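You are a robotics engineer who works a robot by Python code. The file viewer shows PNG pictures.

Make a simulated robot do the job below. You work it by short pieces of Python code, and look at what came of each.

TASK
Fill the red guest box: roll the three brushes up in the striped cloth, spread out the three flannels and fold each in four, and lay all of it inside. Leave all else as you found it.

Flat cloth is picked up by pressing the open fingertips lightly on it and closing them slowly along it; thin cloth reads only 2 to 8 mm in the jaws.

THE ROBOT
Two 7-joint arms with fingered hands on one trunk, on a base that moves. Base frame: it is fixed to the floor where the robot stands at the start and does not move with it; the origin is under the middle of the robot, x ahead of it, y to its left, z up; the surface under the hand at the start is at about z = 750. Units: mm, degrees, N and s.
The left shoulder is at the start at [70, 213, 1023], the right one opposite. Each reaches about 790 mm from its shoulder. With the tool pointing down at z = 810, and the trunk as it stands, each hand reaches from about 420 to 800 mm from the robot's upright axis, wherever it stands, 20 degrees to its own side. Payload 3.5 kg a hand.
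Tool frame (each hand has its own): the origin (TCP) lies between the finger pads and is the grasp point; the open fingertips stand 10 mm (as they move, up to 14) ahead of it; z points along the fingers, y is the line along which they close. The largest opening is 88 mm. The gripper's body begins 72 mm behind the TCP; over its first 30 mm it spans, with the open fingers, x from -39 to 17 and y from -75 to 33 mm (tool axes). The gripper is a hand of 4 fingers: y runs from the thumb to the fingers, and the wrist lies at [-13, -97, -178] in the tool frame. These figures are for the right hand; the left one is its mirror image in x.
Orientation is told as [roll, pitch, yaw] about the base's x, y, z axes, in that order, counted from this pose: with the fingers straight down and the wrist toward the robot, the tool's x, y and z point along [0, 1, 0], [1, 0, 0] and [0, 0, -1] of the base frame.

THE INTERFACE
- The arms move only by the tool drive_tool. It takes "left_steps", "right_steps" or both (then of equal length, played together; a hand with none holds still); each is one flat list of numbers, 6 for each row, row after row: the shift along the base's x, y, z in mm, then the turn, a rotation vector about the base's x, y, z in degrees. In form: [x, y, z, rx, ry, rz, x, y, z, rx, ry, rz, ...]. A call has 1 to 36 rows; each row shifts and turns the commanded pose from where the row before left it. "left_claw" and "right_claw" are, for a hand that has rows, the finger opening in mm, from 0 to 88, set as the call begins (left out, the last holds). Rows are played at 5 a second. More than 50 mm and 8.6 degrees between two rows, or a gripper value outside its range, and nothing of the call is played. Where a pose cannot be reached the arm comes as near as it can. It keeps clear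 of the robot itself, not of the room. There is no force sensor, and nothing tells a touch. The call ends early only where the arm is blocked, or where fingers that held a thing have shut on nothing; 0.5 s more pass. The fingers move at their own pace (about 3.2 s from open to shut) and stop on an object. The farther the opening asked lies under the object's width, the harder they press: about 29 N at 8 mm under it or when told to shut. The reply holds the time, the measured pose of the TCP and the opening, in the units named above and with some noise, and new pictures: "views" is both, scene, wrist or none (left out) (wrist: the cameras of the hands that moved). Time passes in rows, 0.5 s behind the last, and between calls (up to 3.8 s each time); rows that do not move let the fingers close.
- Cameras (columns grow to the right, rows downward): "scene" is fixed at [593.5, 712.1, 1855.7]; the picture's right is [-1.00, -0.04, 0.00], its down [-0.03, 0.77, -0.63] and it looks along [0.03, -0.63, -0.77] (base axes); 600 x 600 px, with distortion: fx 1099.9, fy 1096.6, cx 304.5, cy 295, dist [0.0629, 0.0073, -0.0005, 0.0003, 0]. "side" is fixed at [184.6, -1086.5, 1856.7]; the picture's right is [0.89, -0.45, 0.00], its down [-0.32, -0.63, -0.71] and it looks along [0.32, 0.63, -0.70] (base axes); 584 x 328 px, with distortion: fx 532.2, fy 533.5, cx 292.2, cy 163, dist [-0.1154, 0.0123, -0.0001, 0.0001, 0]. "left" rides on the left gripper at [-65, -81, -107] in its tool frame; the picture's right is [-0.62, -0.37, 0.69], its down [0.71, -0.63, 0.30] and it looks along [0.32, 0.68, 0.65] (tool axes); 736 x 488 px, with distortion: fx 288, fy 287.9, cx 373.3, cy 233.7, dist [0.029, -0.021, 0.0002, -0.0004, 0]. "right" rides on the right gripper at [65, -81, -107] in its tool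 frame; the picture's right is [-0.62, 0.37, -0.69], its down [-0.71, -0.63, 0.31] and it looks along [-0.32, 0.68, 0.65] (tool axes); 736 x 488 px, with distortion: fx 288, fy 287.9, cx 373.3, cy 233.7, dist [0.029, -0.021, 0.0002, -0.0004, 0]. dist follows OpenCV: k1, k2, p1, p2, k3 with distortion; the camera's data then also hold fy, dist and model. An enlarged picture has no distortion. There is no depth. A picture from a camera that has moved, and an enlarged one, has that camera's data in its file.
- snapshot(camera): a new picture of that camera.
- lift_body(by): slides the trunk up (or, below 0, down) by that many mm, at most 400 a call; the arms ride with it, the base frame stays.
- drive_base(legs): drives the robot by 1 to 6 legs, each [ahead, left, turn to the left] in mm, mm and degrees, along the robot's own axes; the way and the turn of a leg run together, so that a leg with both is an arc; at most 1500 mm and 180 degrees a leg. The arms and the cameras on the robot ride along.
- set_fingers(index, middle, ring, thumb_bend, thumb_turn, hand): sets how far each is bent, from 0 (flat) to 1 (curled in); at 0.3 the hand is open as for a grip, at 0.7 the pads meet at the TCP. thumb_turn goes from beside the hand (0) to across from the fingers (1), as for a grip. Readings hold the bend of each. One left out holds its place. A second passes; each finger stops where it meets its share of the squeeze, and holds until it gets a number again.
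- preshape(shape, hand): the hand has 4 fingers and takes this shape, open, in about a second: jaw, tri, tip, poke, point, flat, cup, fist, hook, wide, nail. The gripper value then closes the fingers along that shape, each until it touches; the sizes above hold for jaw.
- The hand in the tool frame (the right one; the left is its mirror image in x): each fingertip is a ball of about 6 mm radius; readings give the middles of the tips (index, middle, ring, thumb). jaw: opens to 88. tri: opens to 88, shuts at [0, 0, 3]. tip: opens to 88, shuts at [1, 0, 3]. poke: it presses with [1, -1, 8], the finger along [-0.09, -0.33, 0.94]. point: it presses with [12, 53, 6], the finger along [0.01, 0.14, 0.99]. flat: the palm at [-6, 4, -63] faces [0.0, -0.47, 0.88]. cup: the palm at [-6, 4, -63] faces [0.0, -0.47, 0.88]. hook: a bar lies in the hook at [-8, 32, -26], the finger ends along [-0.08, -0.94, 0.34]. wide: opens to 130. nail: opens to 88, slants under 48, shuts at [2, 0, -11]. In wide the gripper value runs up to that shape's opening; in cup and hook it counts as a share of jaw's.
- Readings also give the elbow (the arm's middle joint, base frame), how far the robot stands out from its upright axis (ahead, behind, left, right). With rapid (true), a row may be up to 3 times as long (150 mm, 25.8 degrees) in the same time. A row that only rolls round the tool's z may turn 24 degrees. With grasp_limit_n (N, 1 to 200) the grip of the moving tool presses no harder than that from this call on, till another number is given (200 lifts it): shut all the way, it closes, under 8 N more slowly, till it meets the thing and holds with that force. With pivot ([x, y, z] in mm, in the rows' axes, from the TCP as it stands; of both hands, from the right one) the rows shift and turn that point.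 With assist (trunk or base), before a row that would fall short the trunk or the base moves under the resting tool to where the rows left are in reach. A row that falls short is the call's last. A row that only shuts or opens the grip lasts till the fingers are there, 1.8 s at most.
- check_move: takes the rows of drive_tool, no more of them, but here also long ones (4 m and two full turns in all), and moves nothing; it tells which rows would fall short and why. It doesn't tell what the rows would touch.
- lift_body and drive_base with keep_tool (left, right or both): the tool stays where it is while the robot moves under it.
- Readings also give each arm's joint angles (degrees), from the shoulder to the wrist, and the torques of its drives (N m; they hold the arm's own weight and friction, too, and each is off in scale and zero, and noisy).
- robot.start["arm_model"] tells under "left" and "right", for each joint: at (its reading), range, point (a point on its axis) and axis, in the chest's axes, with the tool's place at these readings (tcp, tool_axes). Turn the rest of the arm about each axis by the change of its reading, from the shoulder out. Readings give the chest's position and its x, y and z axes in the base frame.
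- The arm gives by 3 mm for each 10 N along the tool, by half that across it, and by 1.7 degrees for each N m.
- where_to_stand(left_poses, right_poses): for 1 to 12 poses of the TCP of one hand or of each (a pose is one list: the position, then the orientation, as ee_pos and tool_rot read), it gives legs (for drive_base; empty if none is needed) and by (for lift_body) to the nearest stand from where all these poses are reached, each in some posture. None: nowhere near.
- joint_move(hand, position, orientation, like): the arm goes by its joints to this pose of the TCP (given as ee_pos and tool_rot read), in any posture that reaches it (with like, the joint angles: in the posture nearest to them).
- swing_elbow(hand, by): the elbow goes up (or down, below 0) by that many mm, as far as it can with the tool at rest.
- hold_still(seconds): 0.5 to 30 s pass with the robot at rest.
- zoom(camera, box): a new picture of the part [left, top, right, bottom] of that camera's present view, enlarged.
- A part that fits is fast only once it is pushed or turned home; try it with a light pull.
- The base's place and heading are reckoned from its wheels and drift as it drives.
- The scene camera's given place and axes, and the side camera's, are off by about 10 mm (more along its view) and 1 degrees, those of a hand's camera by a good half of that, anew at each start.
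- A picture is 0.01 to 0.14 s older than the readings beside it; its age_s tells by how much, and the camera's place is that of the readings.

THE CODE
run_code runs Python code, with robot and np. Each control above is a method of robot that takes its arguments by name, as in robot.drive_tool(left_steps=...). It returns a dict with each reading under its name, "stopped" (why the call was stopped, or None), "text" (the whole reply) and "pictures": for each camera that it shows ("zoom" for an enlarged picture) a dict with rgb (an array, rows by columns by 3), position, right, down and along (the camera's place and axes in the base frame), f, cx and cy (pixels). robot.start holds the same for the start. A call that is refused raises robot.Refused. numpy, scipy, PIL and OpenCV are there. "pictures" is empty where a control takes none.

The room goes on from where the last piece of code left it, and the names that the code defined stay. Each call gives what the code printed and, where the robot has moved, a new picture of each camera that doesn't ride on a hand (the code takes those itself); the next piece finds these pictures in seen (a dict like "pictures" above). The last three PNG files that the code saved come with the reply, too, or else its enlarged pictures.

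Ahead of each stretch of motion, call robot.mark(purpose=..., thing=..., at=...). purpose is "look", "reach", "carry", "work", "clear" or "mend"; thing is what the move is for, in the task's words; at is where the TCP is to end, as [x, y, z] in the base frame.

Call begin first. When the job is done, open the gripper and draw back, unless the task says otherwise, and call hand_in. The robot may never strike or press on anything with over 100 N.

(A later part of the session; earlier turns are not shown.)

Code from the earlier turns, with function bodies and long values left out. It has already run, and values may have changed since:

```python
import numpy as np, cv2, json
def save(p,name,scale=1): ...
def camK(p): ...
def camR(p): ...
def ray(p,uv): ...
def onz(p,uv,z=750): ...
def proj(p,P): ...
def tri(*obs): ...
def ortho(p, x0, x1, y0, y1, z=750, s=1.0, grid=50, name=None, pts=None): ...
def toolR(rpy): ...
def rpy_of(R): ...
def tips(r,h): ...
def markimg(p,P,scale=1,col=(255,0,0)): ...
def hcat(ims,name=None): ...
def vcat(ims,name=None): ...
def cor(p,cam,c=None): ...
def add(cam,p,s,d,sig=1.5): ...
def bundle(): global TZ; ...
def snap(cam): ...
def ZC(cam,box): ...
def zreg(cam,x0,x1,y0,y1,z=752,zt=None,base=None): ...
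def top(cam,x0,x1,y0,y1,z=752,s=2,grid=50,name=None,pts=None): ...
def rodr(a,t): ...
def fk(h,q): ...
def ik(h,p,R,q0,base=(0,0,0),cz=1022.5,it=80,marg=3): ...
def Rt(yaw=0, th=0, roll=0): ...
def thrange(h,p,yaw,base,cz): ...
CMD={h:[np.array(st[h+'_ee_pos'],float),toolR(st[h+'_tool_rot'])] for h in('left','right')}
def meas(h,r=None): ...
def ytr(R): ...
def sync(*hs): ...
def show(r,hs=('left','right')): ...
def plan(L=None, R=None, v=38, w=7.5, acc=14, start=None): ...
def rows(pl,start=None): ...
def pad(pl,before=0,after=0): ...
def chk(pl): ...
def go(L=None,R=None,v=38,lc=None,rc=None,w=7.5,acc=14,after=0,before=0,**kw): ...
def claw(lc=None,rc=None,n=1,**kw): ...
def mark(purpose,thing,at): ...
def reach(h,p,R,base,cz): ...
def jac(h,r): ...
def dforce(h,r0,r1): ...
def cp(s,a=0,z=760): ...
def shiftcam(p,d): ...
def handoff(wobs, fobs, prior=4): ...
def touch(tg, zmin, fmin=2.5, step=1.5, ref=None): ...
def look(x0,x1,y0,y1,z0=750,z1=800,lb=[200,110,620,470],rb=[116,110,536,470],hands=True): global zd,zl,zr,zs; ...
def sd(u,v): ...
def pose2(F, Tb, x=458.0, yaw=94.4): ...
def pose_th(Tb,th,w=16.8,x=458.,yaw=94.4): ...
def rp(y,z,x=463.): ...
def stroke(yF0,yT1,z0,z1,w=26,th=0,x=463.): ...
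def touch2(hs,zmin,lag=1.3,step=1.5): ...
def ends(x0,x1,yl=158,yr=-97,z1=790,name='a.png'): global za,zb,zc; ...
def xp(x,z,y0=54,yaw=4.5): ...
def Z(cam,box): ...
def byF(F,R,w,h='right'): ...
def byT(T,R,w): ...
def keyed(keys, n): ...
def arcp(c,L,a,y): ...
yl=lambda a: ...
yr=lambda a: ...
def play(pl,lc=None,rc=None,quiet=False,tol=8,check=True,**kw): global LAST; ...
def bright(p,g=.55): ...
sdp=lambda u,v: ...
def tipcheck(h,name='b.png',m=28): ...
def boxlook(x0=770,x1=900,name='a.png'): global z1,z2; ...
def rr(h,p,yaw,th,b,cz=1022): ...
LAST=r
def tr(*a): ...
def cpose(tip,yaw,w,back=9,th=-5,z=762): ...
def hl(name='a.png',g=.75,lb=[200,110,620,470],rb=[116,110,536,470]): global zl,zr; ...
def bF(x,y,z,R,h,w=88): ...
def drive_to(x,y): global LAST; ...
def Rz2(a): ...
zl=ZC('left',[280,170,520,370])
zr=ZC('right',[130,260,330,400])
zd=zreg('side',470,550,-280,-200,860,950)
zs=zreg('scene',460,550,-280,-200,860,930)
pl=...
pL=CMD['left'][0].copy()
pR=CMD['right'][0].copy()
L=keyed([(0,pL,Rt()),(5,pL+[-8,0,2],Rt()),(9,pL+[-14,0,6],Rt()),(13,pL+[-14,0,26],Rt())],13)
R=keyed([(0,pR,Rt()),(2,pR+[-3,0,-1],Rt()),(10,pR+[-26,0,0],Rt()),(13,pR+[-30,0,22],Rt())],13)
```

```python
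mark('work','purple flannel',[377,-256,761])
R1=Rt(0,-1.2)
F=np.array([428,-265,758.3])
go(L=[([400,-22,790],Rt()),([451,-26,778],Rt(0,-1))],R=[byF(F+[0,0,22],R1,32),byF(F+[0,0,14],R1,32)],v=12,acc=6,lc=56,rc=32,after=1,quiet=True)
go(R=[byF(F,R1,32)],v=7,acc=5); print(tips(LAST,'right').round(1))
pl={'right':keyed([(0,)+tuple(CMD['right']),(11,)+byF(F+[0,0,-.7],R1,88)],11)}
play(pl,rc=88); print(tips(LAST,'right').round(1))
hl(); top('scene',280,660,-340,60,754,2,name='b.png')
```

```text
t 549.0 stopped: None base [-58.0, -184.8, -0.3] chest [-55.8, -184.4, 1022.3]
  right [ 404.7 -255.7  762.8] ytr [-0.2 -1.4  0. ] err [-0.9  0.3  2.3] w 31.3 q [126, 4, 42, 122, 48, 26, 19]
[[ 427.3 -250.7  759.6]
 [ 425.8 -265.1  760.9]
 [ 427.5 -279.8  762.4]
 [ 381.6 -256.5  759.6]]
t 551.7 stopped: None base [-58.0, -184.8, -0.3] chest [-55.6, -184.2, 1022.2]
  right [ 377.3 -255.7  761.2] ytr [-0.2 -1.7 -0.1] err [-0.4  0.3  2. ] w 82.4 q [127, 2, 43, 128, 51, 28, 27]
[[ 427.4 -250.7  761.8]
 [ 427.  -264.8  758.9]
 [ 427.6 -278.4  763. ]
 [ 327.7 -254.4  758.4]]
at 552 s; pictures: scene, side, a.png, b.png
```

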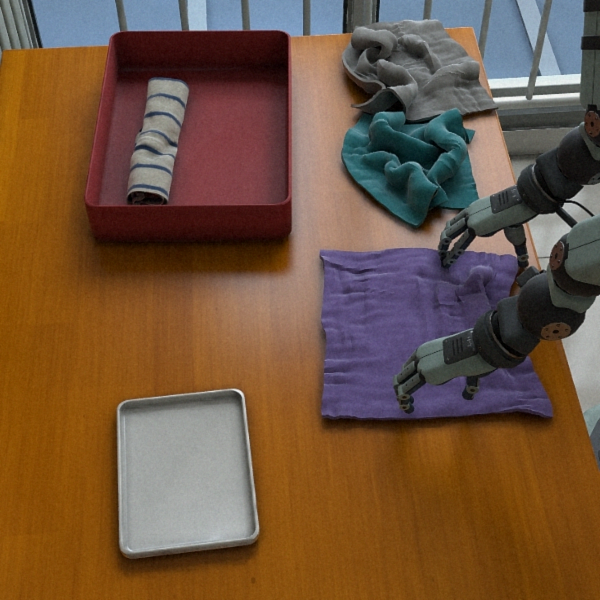

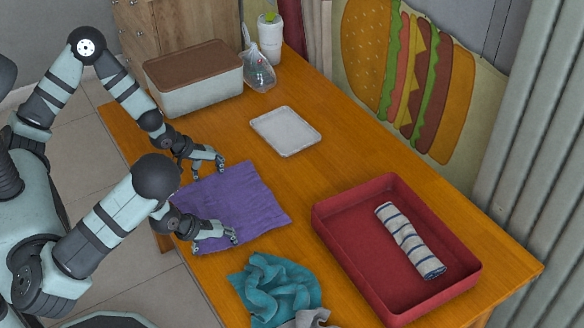

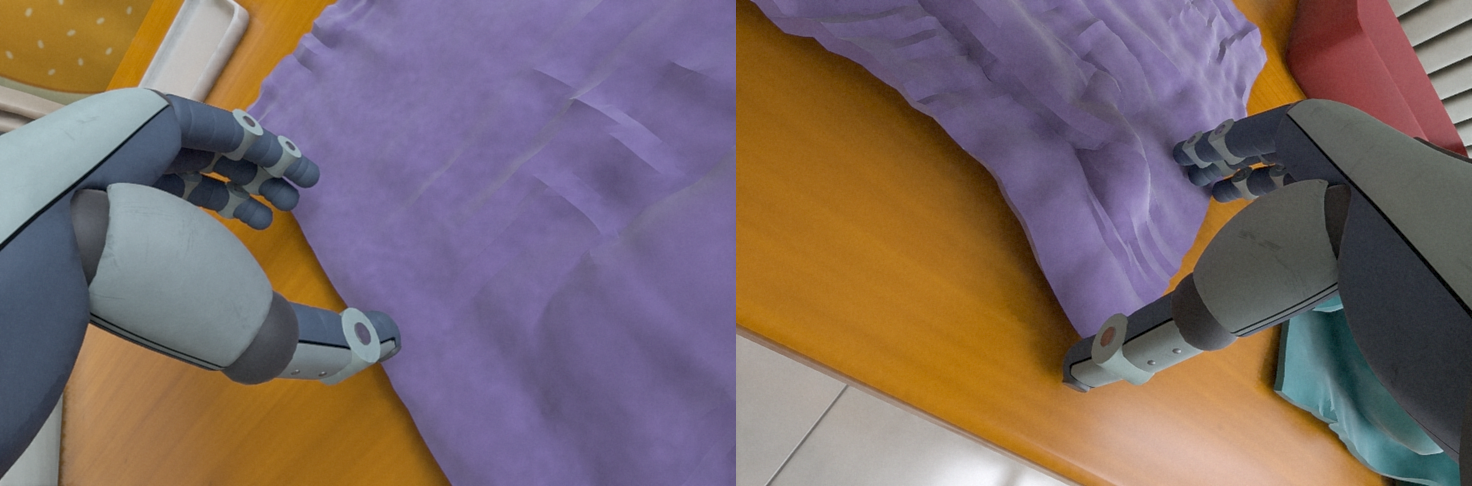

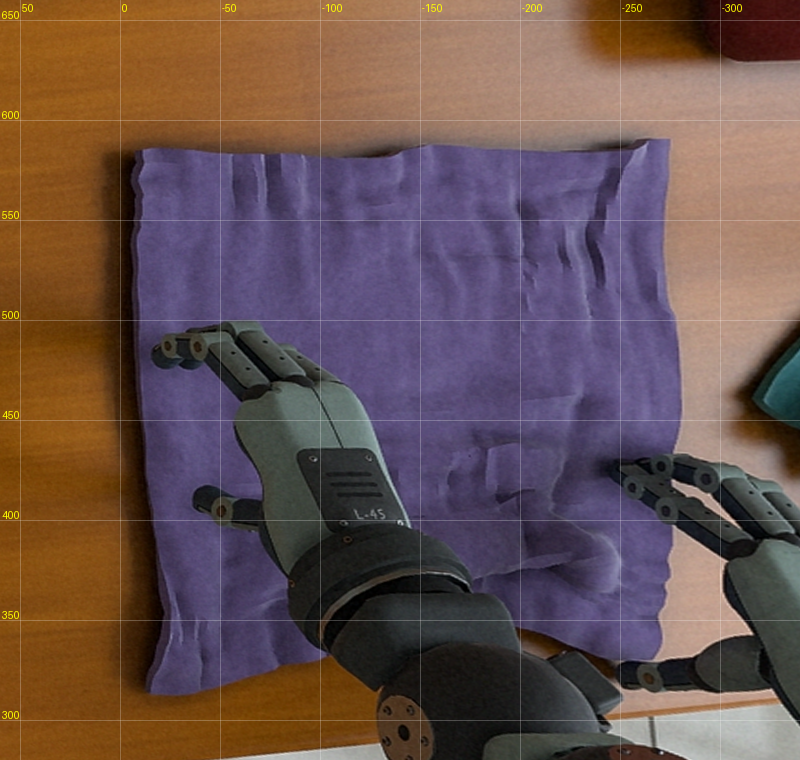

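```python
mark('reach','purple flannel',[452,-256,761])
go(R=[(CMD['right'][0]+[4,0,14],None)],v=14,quiet=True)
R1=Rt(0,-1.2)
go(L=[([451,-26,776],R1),([451,-26,773],R1)],R=[([425,-256,779],R1),([452,-256,773],R1)],v=14,acc=7,rc=56,after=1,quiet=True)
go(L=[([451,-26,761],R1)],R=[([452,-256,761],R1)],v=7,acc=5)
for h in('left','right'): print(tips(LAST,h).round(1))
mark('work','purple flannel',[452,-256,761])
r=claw(lc=0,rc=0,n=12,grasp_limit_n=10)
for h in ('left','right'): print(h,r[h+'_fingertips'])
hl(); top('scene',280,660,-340,60,754,2,name='b.png')
```

```text
t 555.6 stopped: None base [-58.0, -184.8, -0.3] chest [-55.6, -184.3, 1022.6]
  left [450.4 -25.6 761.8] ytr [-0.2 -0.9  0.2] err [-0.6  0.4  0.8] w 57.4 q [132, 12, 22, 118, 25, 23, -1]
  right [ 451.2 -255.8  763.2] ytr [-0.1 -1.3  0. ] err [-0.8  0.2  2.2] w 55.4 q [124, 6, 41, 112, 44, 21, 9]
[[484.6 -29.9 759.4]
 [484.3 -16.8 759.5]
 [485.4  -2.5 762.3]
 [415.5 -25.3 758.1]]
[[ 485.  -251.1  760.9]
 [ 485.  -265.2  761.2]
 [ 486.7 -279.   763.9]
 [ 417.9 -255.9  759.3]]
t 560.6 stopped: None base [-58.0, -184.8, -0.3] chest [-56.5, -184.2, 1022.2]
  left [449.6 -25.4 762.4] ytr [-0.1 -0.8  0.2] err [-1.4  0.6  1.4] w 0.0 q [132, 12, 22, 118, 25, 23, -1]
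  right [ 451.3 -255.7  764.3] ytr [-0.1 -1.4  0. ] err [-0.7  0.3  3.3] w 0.0 q [124, 6, 41, 112, 44, 21, 9]
left [[-7.4, 5.0, 3.8], [9.2, 5.0, 4.8], [23.5, -1.5, 0.9], [-0.9, -11.9, 4.6]]
right [[5.9, 4.0, 3.5], [-8.0, 2.1, 3.0], [-22.6, -0.8, -0.3], [0.3, -11.1, 4.4]]
at 561 s; pictures: scene, side, a.png, b.png
```

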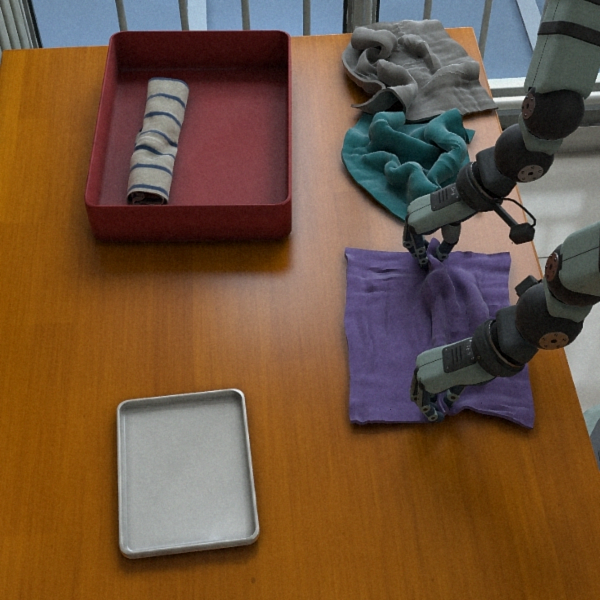

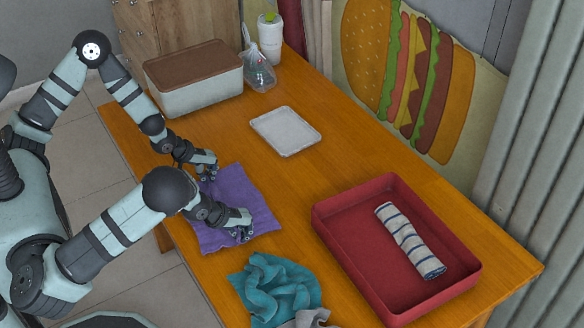

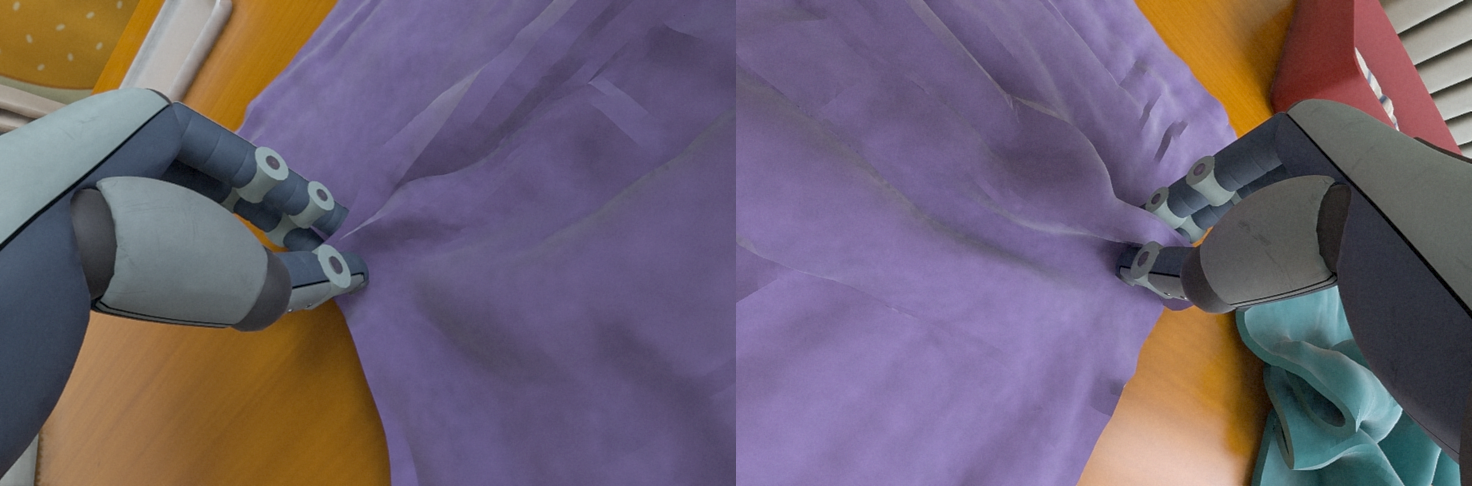

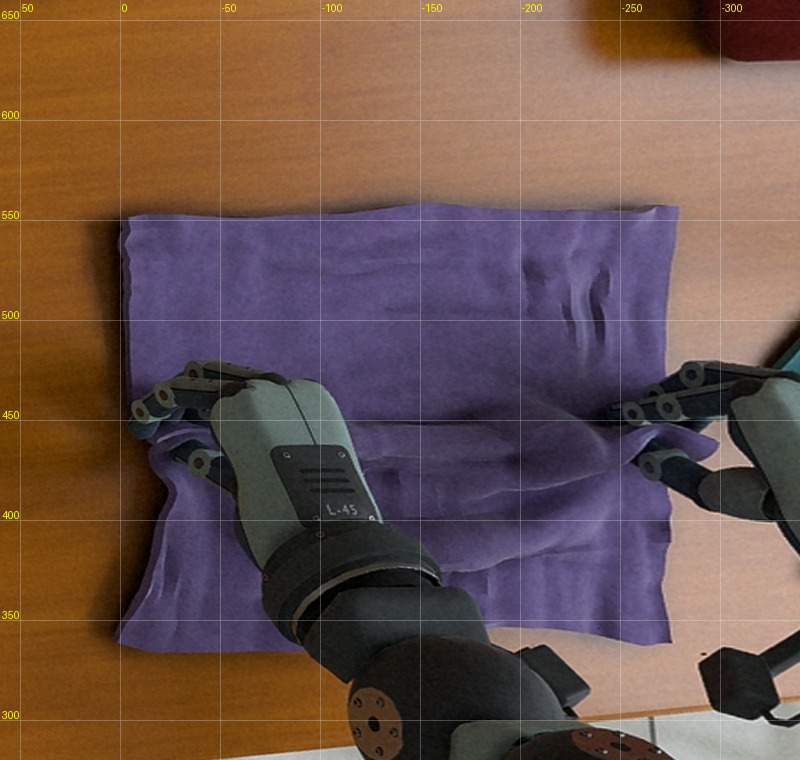

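```python
mark('work','purple flannel',[530,-258,895])
pl=plan(L=[([453,-26,785],None),([480,-25,862],None),([530,-24,897],Rt())],R=[([454,-256,785],None),([480,-257,862],None),([530,-258,897],Rt())],v=[12,20,20],acc=5)
r=play(pl)
for h in ('left','right'): print(h,r[h+'_fingertips'])
hl(lb=[150,0,736,488],rb=[0,0,586,488])
zs=zreg('scene',480,580,-60,20,760,920); zd=zreg('side',480,580,-300,-200,760,920); hcat([bright(zs,.6),bright(zd,.6)],'b.png')
```

```text
t 563.7 stopped: None base [-58.0, -184.8, -0.3] chest [-54.9, -184.3, 1022.3]
  left [529.7 -23.4 896.8] ytr [-0.1  0.3  0.1] err [-0.3  0.6 -0.2] w 0.0 q [143, 12, 24, 99, 26, -8, -8]
  right [ 530.2 -257.2  898.1] ytr [ 0.1 -0.1  0.1] err [0.2 0.8 1.1] w 0.0 q [135, 7, 43, 92, 43, -6, -6]
left [[-7.4, 5.0, 3.8], [9.2, 5.0, 4.8], [23.5, -1.5, 0.9], [-0.9, -11.9, 4.6]]
right [[5.9, 4.0, 3.5], [-8.0, 2.1, 3.0], [-22.6, -0.8, -0.3], [0.3, -11.9, 2.7]]
at 566 s; pictures: scene, side, a.png, b.png
```

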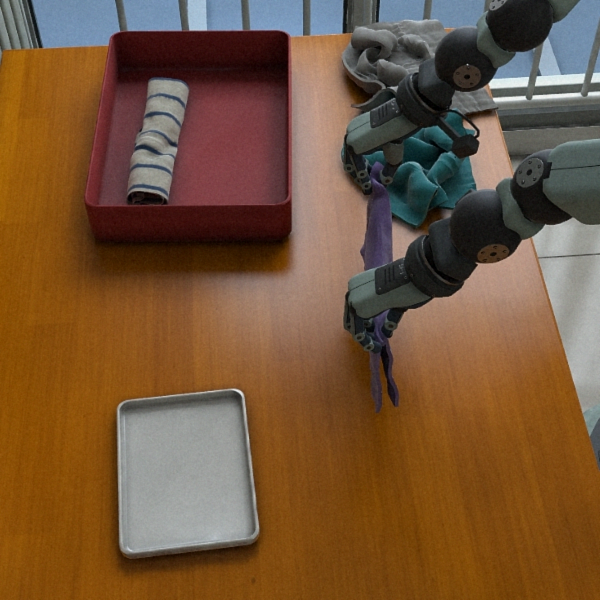

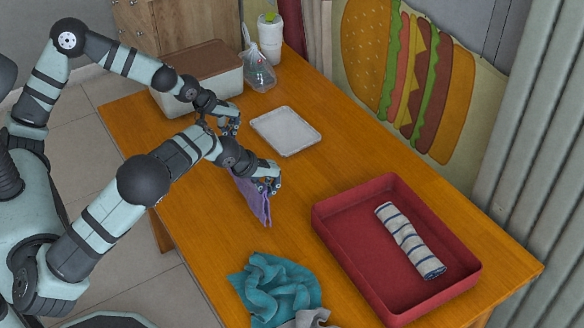

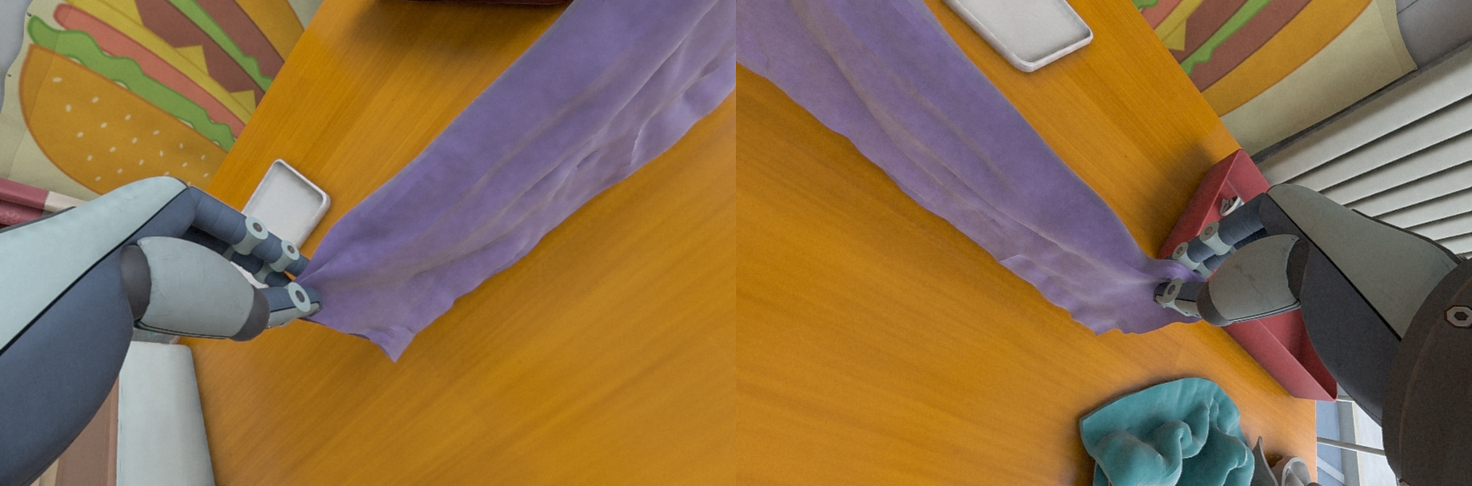

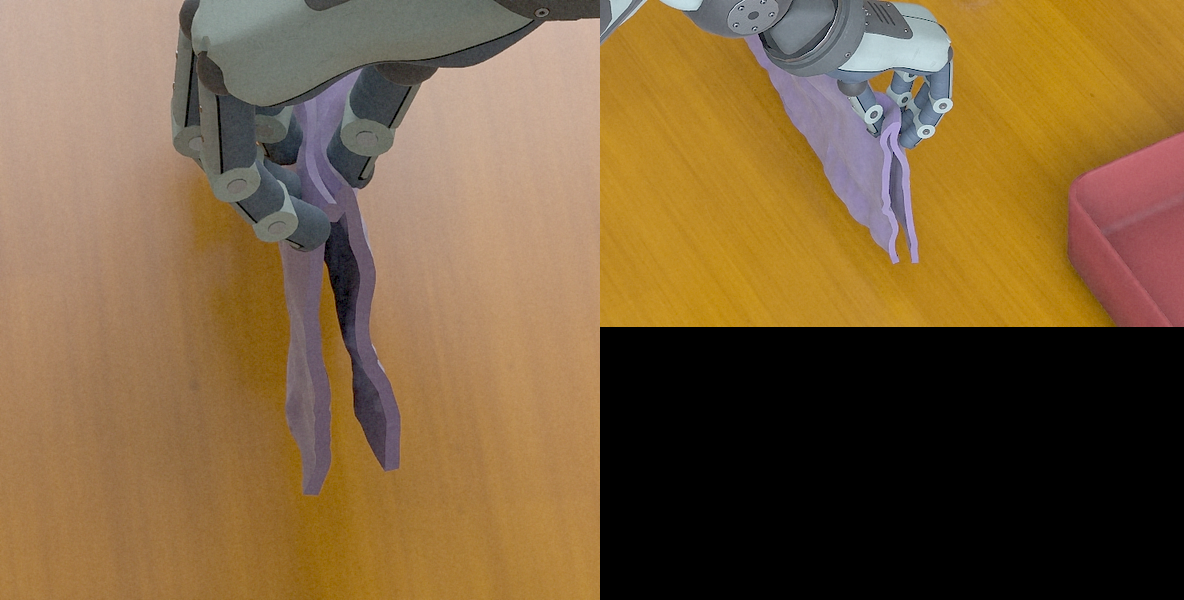

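```python
z3=ZC('left',[360,280,480,370]); z4=ZC('right',[256,260,396,350]); hcat([bright(z3,.55),bright(z4,.55)],'a.png')
z5=zreg('side',490,560,-40,20,765,800); z6=zreg('scene',490,560,-300,-240,765,800); hcat([bright(z5,.55),bright(z6,.55)],'b.png')
print('near L',tr((zs,(392,470)),(zl,(396,362))))
print('near R',tr((zd,(895-600,262)),(zr,(1097-736,335))))
for n,p,uv,y in (('farL',zs,(311,495),0),('nearL',zs,(392,470),0),('farR',zd,(314,263),-278),('nearR',zd,(295,262),-278)):
    v=ray(p,uv)[0]; o=np.array(p['position']); print(n,(o+v*(y-o[1])/v[1]).round(1))
```

```text
near L (array([495.4,  -3.1, 784.8]), [2.8, 2.8])
near R (array([ 513.5, -280.2,  780.2]), [0.4, 0.4])
farL [520.6   0.  777.4]
nearL [498.6   0.  790.8]
farR [ 527.8 -278.   768.2]
nearR [ 513.9 -278.   777.2]
at 566 s; pictures: a.png, b.png
```

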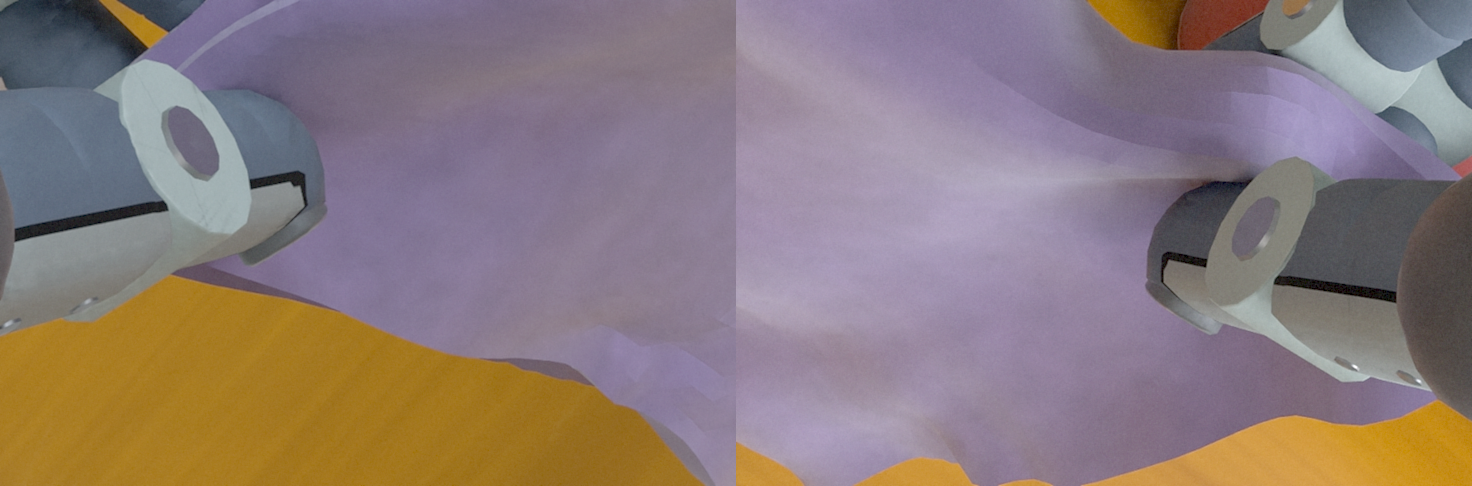

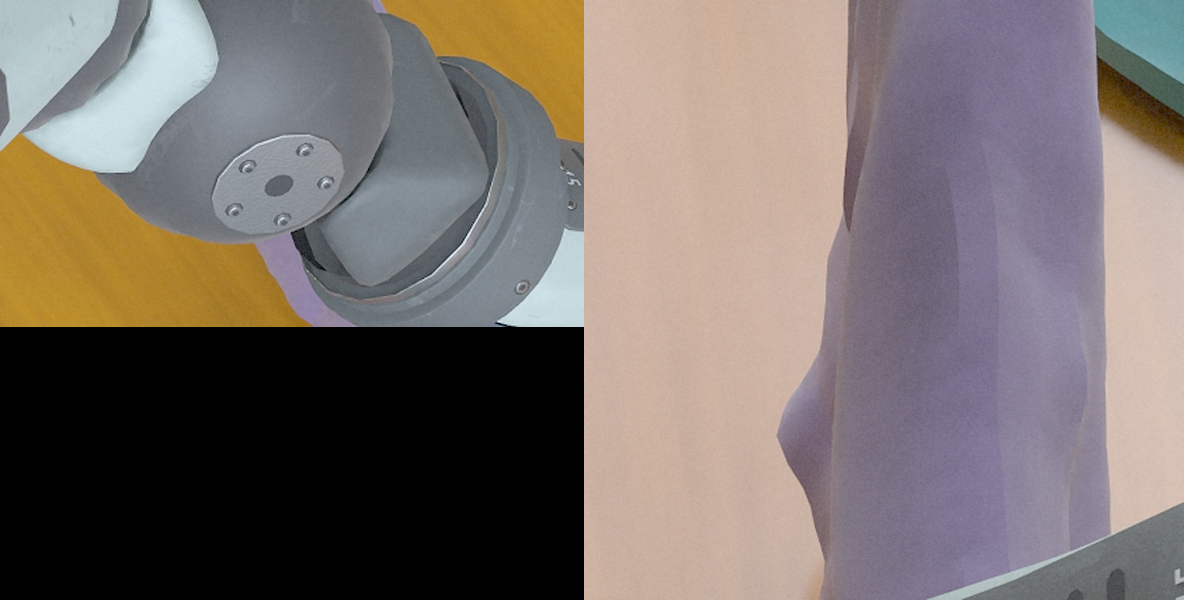

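```python
mark('work','purple flannel',[548,-258,772])
W=[(470,897,0),(412,891,0),(434,870,3),(492,810,8),(532,777,10),(548,772,10)]
pl=plan(L=[([x,-24,z],Rt(0,t)) for x,z,t in W],R=[([x,-258,z],Rt(0,t)) for x,z,t in W],v=[20,14,10,18,16,10],acc=5)
r=play(pl,quiet=True)
pL=CMD['left'][0].copy(); pR=CMD['right'][0].copy()
kk=lambda p:keyed([(0,p,Rt(0,10)),(7,p+[8,0,4],Rt(0,4)),(9,p+[10,0,8],Rt(0,2)),(12,p+[10,0,40],Rt())],12)
mark('clear','purple flannel',pR+[10,0,40])
r=play({'left':kk(pL),'right':kk(pR)},lc=70,rc=70,grasp_limit_n=200)
hl(); a=top('scene',380,620,-320,30,761,2); b=top('side',380,620,-320,30,761,2); hcat([a,b],'b.png')
```

```text
t 573.7 stopped: None base [-58.0, -184.8, -0.3] chest [-55.2, -184.4, 1022.3]
  left [558.  -23.8 812.6] ytr [-0.2  0.2 -0.1] err [0.  0.2 0.6] w 69.6 q [129, 10, 22, 92, 22, -1, -9]
  right [ 557.4 -257.9  812.7] ytr [0.2 0.  0. ] err [-0.6  0.1  0.7] w 69.6 q [122, 4, 39, 85, 38, 1, -8]
at 574 s; pictures: scene, side, a.png, b.png
```

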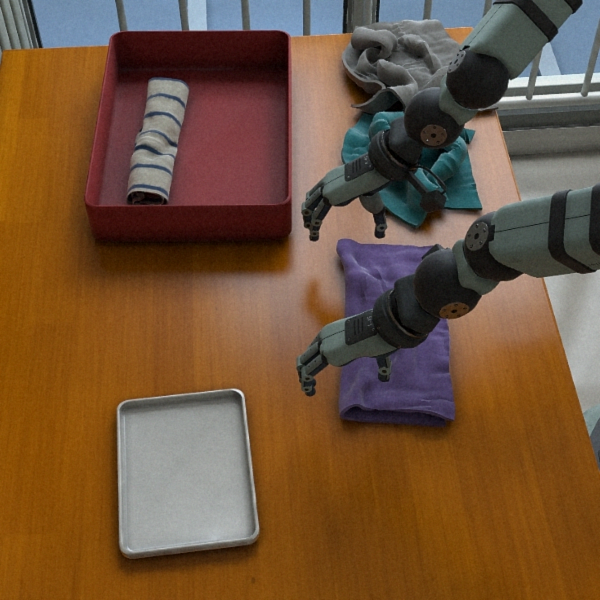

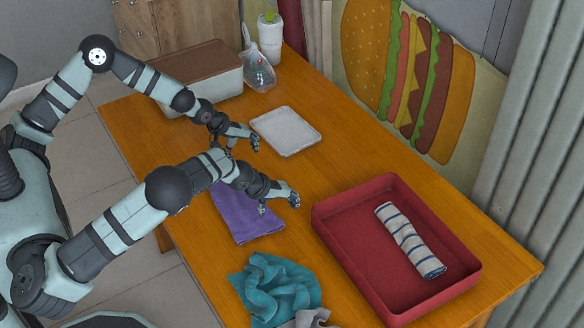

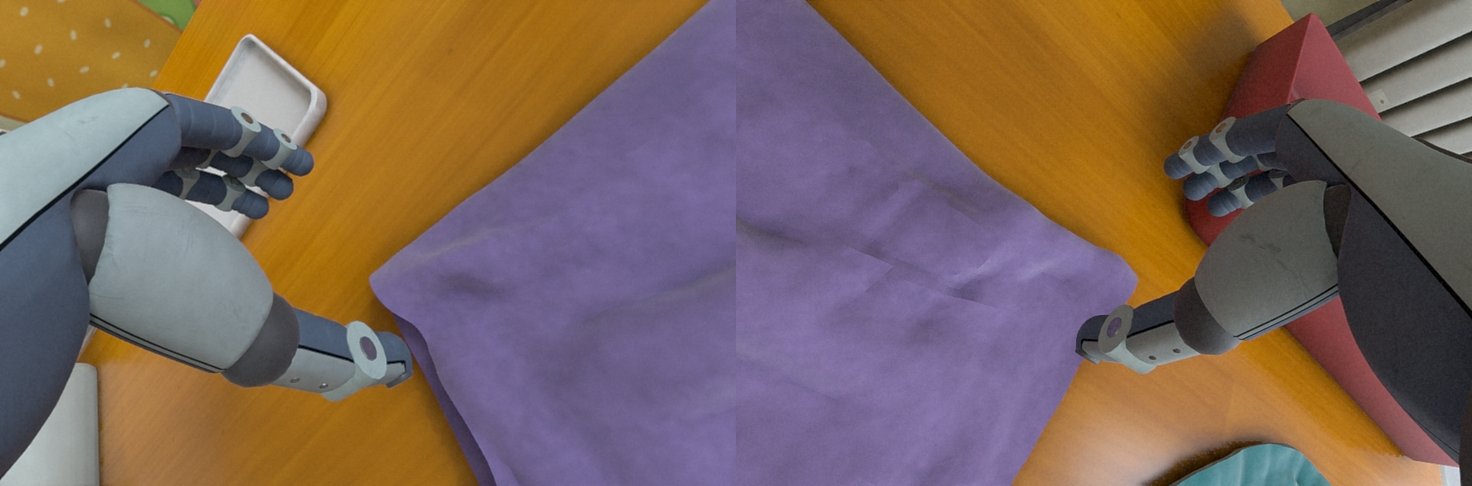

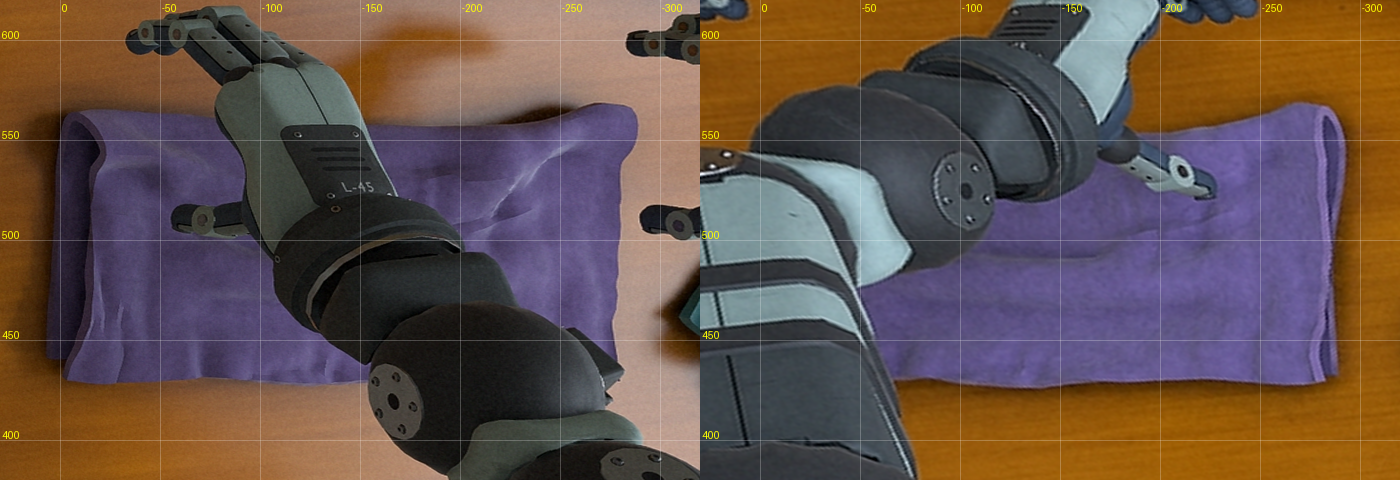

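```python
mark('reach','purple flannel',[533,-152,765])
RLf=Rt(-90,-1.2); RRf=Rt(90,-1.2)
go(L=[([490,-70,806],Rt(-50,0)),([457,-150,783],RLf)],R=[([545,-225,806],Rt(50,0)),([533,-152,783],RRf)],v=30,acc=8)
TL=tips(LAST,'left'); TR=tips(LAST,'right'); print(TL.round(1),TR.round(1))
zs=zreg('scene',420,570,-230,-70,760,830); zd=zreg('side',420,570,-230,-70,760,830)
hcat([markimg(zs,np.r_[TL,TR],1.3),markimg(zd,np.r_[TL,TR],1.6)],'b.png')
zl=snap('left'); zr=snap('right'); hcat([bright(zl,.7),bright(zr,.7)],'a.png')
```

```text
t 577.3 stopped: None base [-58.0, -184.8, -0.3] chest [-54.3, -184.4, 1022.4]
  left [ 456.9 -149.7  783.7] ytr [-90.1  -1.2   0. ] err [-0.1  0.3  0.7] w 69.6 q [122, 9, 20, 87, -19, -33, -76]
  right [ 533.  -151.3  784. ] ytr [90.  -1.2  0.3] err [0.  0.7 1. ] w 69.6 q [105, -1, 32, 51, -10, -50, -74]
[[ 451.5 -190.7  781.5]
 [ 465.8 -191.2  780.9]
 [ 480.7 -190.9  783.9]
 [ 457.  -107.5  779.3]] [[ 528.4 -109.9  780.6]
 [ 543.1 -110.3  780.5]
 [ 557.5 -109.7  784.7]
 [ 534.1 -193.1  781.2]]
at 577 s; pictures: scene, side, b.png, a.png
```

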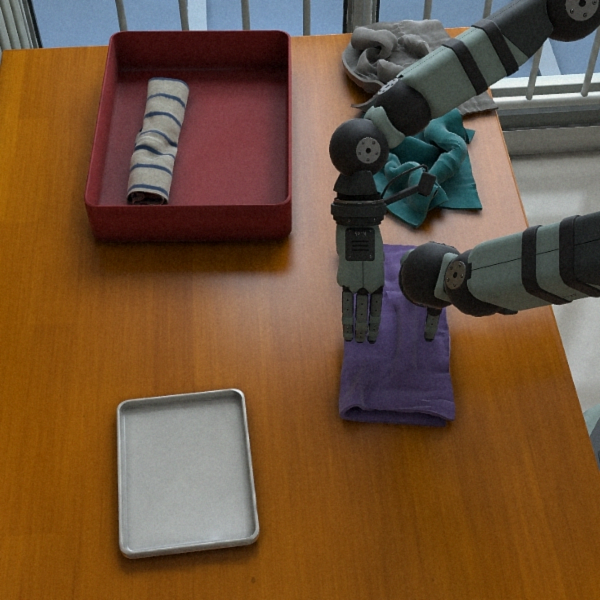

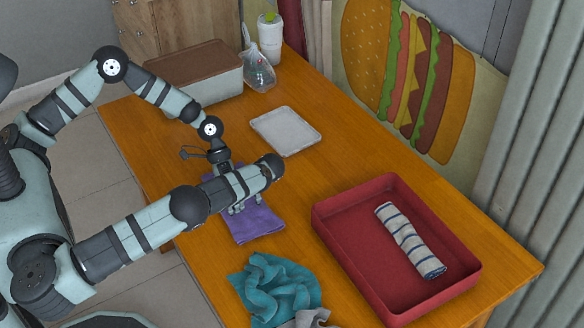

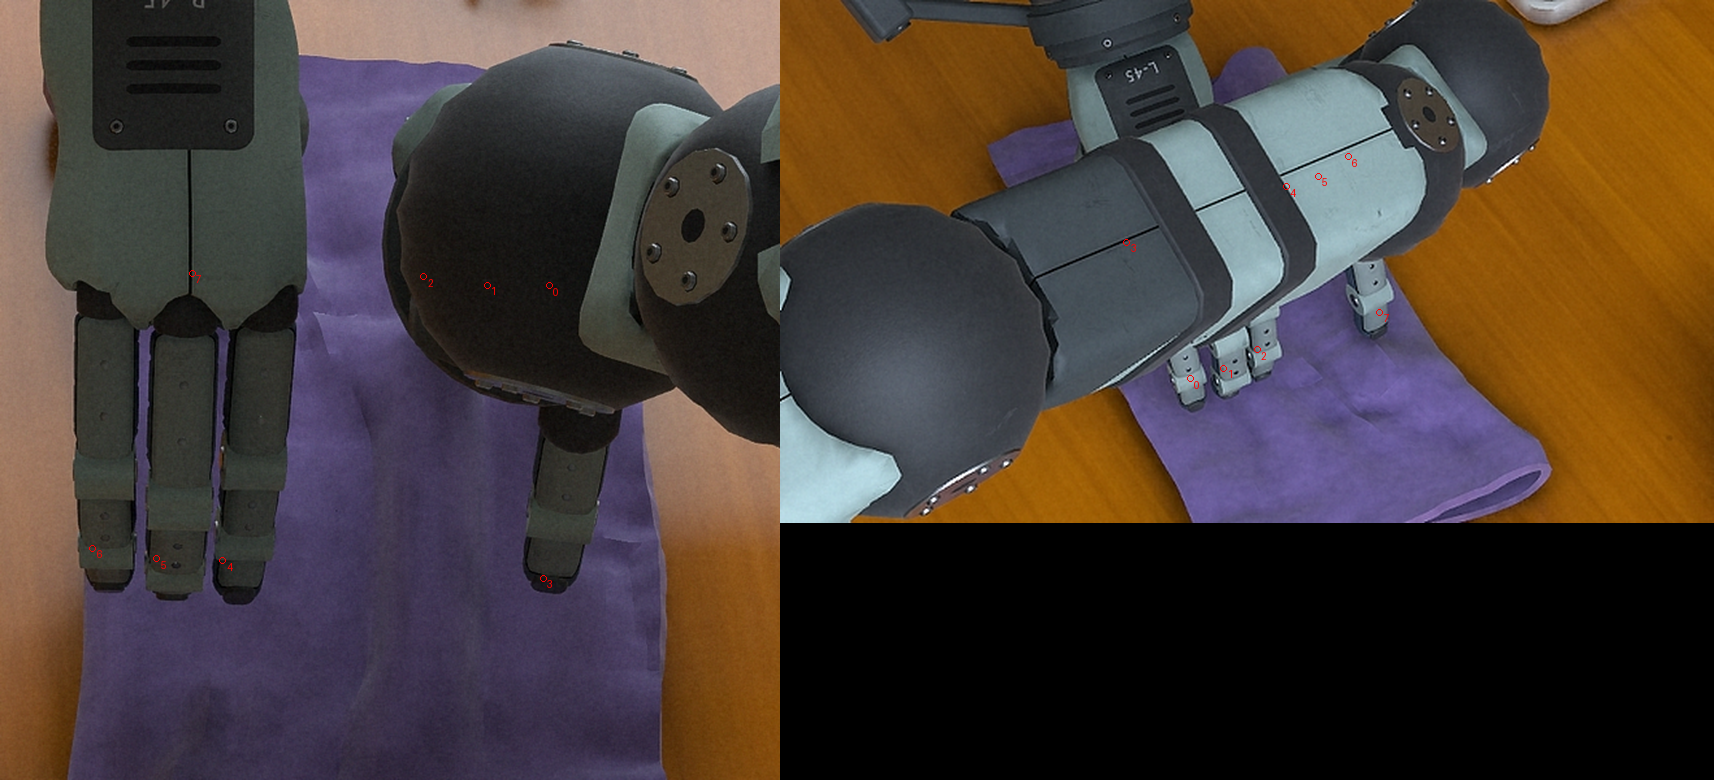

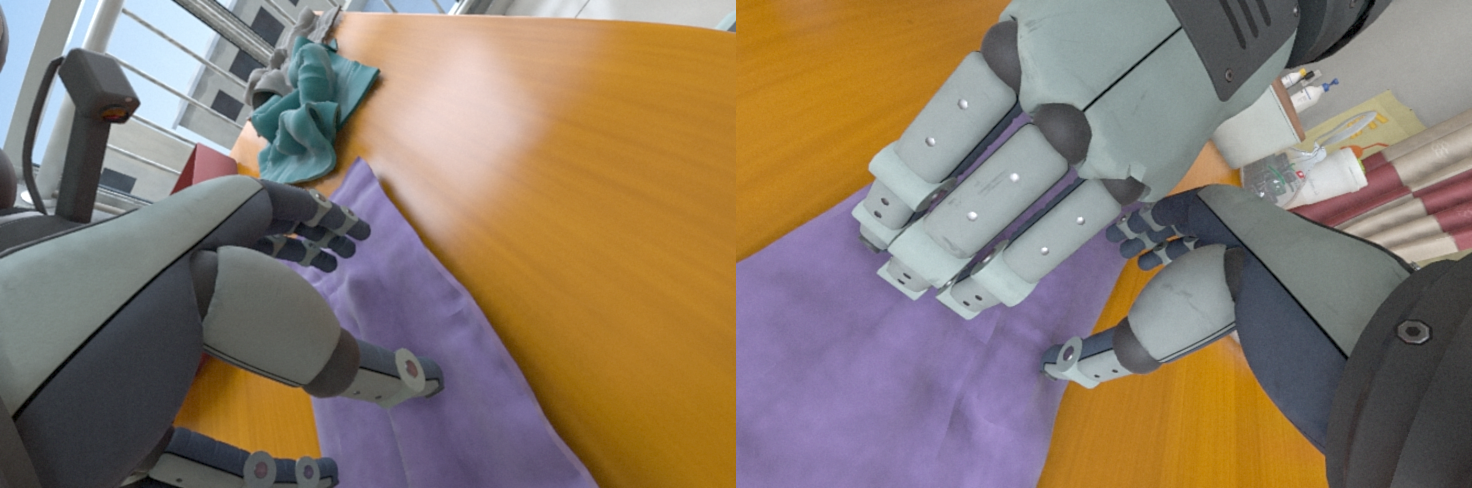

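```python
go(L=[([457,-146,765],RLf)],R=[([533,-152,765.5],RRf)],v=8,acc=5)
touch2(['left','right'],762,lag=1.7,step=1.2)
mark('work','purple flannel',[533,-152,765])
r=claw(lc=0,rc=0,n=14,grasp_limit_n=12)
for h in ('left','right'): print(h,r[h+'_fingertips'])
zl=snap('left'); zr=snap('right'); hcat([bright(zl,.7),bright(zr,.7)],'a.png')
a=top('scene',400,600,-320,30,761,2); b=top('side',400,600,-320,30,761,2); hcat([a,b],'b.png')
```

```text
t 578.4 stopped: None base [-58.0, -184.8, -0.3] chest [-54.5, -184.5, 1022.5]
  left [ 456.6 -146.   765.8] ytr [-90.   -1.2   0. ] err [-0.4  0.   0.8] w 69.6 q [119, 9, 20, 86, -20, -32, -78]
  right [ 532.6 -151.8  766.6] ytr [90.  -1.2  0.3] err [-0.4  0.2  1.1] w 69.6 q [103, -1, 32, 50, -11, -48, -74]
{'left': (765.0, 0.8), 'right': (765.5, 1.1)}
{'left': (763.8, 0.1), 'right': (764.3, 2.2)}
{'left': (762.6, 1.0), 'right': (764.3, 1.2)}
{'left': (762.6, 1.1), 'right': (763.1, 2.0)}
t 587.6 stopped: None base [-58.0, -184.8, -0.3] chest [-55.6, -184.5, 1022.4]
  left [ 456.  -145.9  764.2] ytr [-90.2  -1.2   0. ] err [-1.   0.1  1.6] w 0.0 q [119, 9, 20, 86, -20, -32, -78]
  right [ 533.1 -151.9  765.4] ytr [90.  -1.3  0.2] err [0.1 0.1 2.3] w 14.8 q [102, -1, 32, 50, -11, -49, -74]
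left [[-2.6, 2.8, 2.8], [10.5, 2.5, 4.0], [22.6, 0.0, 0.1], [2.6, -17.8, 2.3]]
right [[5.6, 13.1, 2.9], [-9.5, 12.2, 3.4], [-23.2, 9.1, 0.6], [1.3, -7.5, 1.5]]
at 588 s; pictures: scene, side, a.png, b.png
```

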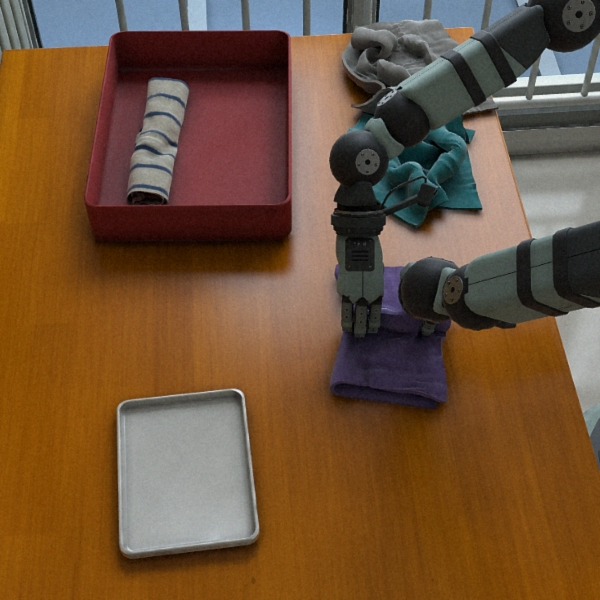

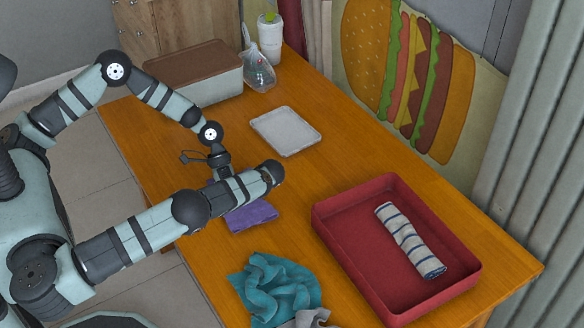

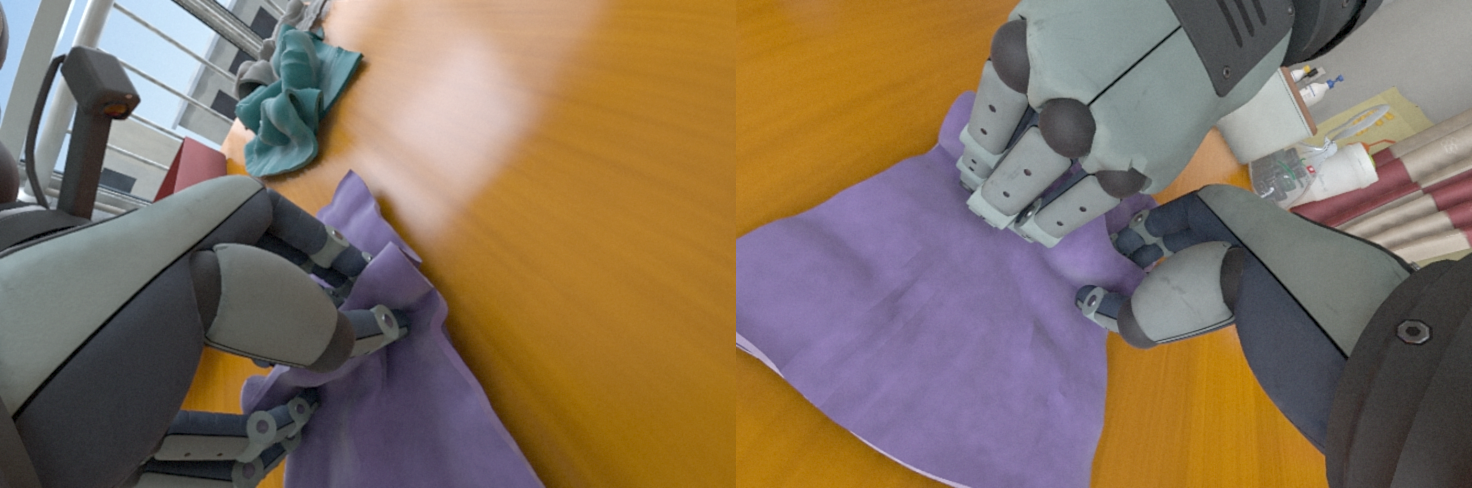

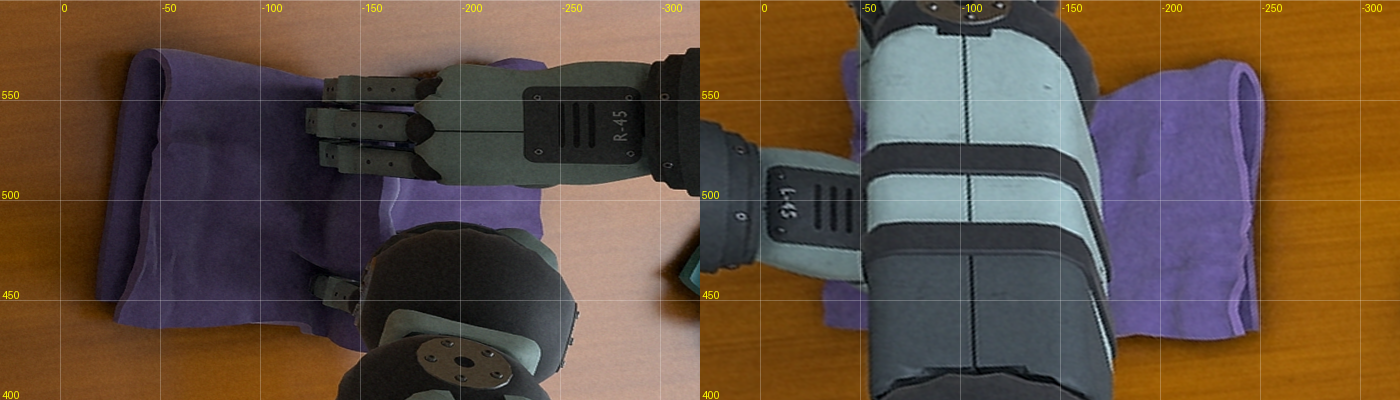

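```python
mark('work','purple flannel',[548,-152,950])
RL0=Rt(-90,0); RR0=Rt(90,0)
pl=plan(L=[([457,-146,790],None),([460,-148,880],RL0),([470,-151,950],RL0)],R=[([533,-152,790],None),([537,-151,880],RR0),([548,-150,950],RR0)],v=[10,20,24],acc=5)
r=play(pl)
for h in ('left','right'): print(h,r[h+'_fingertips'])
zl=snap('left'); zr=snap('right'); hcat([bright(zl,.7),bright(zr,.7)],'a.png')
zs=zreg('scene',430,590,-190,-110,820,970); zd=zreg('side',430,590,-190,-110,820,970); hcat([bright(zs,.6),bright(zd,.6)],'b.png')
for b in [(125,-350,0),(125,-370,0),(125,-385,0)]:
    print(b,[rr('left',p,-88,0,b) for p in ([680,-450,945],[680,-520,890],[680,-540,880],[680,-362,783])],[rr('right',p,92,0,b) for p in ([757,-450,945],[757,-540,880],[757,-362,783],[757,-362,850])])
```

```text
t 591.5 stopped: None base [-58.0, -184.8, -0.3] chest [-54.5, -184.4, 1022.4]
  left [ 470.  -150.1  949.6] ytr [-90.2  -0.2  -0.2] err [ 0.   0.9 -0.4] w 0.0 q [137, 12, 28, 80, -16, -53, -65]
  right [ 548.7 -149.7  951.1] ytr [90.2 -0.1  0. ] err [0.7 0.3 1.1] w 13.0 q [115, -4, 38, 36, -8, -71, -65]
left [[-2.6, 2.8, 2.8], [10.0, 1.7, 4.3], [22.6, 0.0, 0.1], [2.6, -17.8, 2.3]]
right [[4.7, 12.5, 3.5], [-8.5, 11.5, 2.5], [-22.2, 7.8, 1.0], [1.3, -7.5, 1.5]]
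(125, -350, 0) [0.1, 0.0, 4.1, 0.1] [0.1, 0.1, 0.3, 0.1]
(125, -370, 0) [0.0, 0.1, 0.0, 0.1] [0.1, 0.3, 2.3, 0.3]
(125, -385, 0) [0.0, 0.0, 0.1, 0.1] [0.2, 0.2, 5.8, 2.4]
at 592 s; pictures: scene, side, a.png, b.png
```

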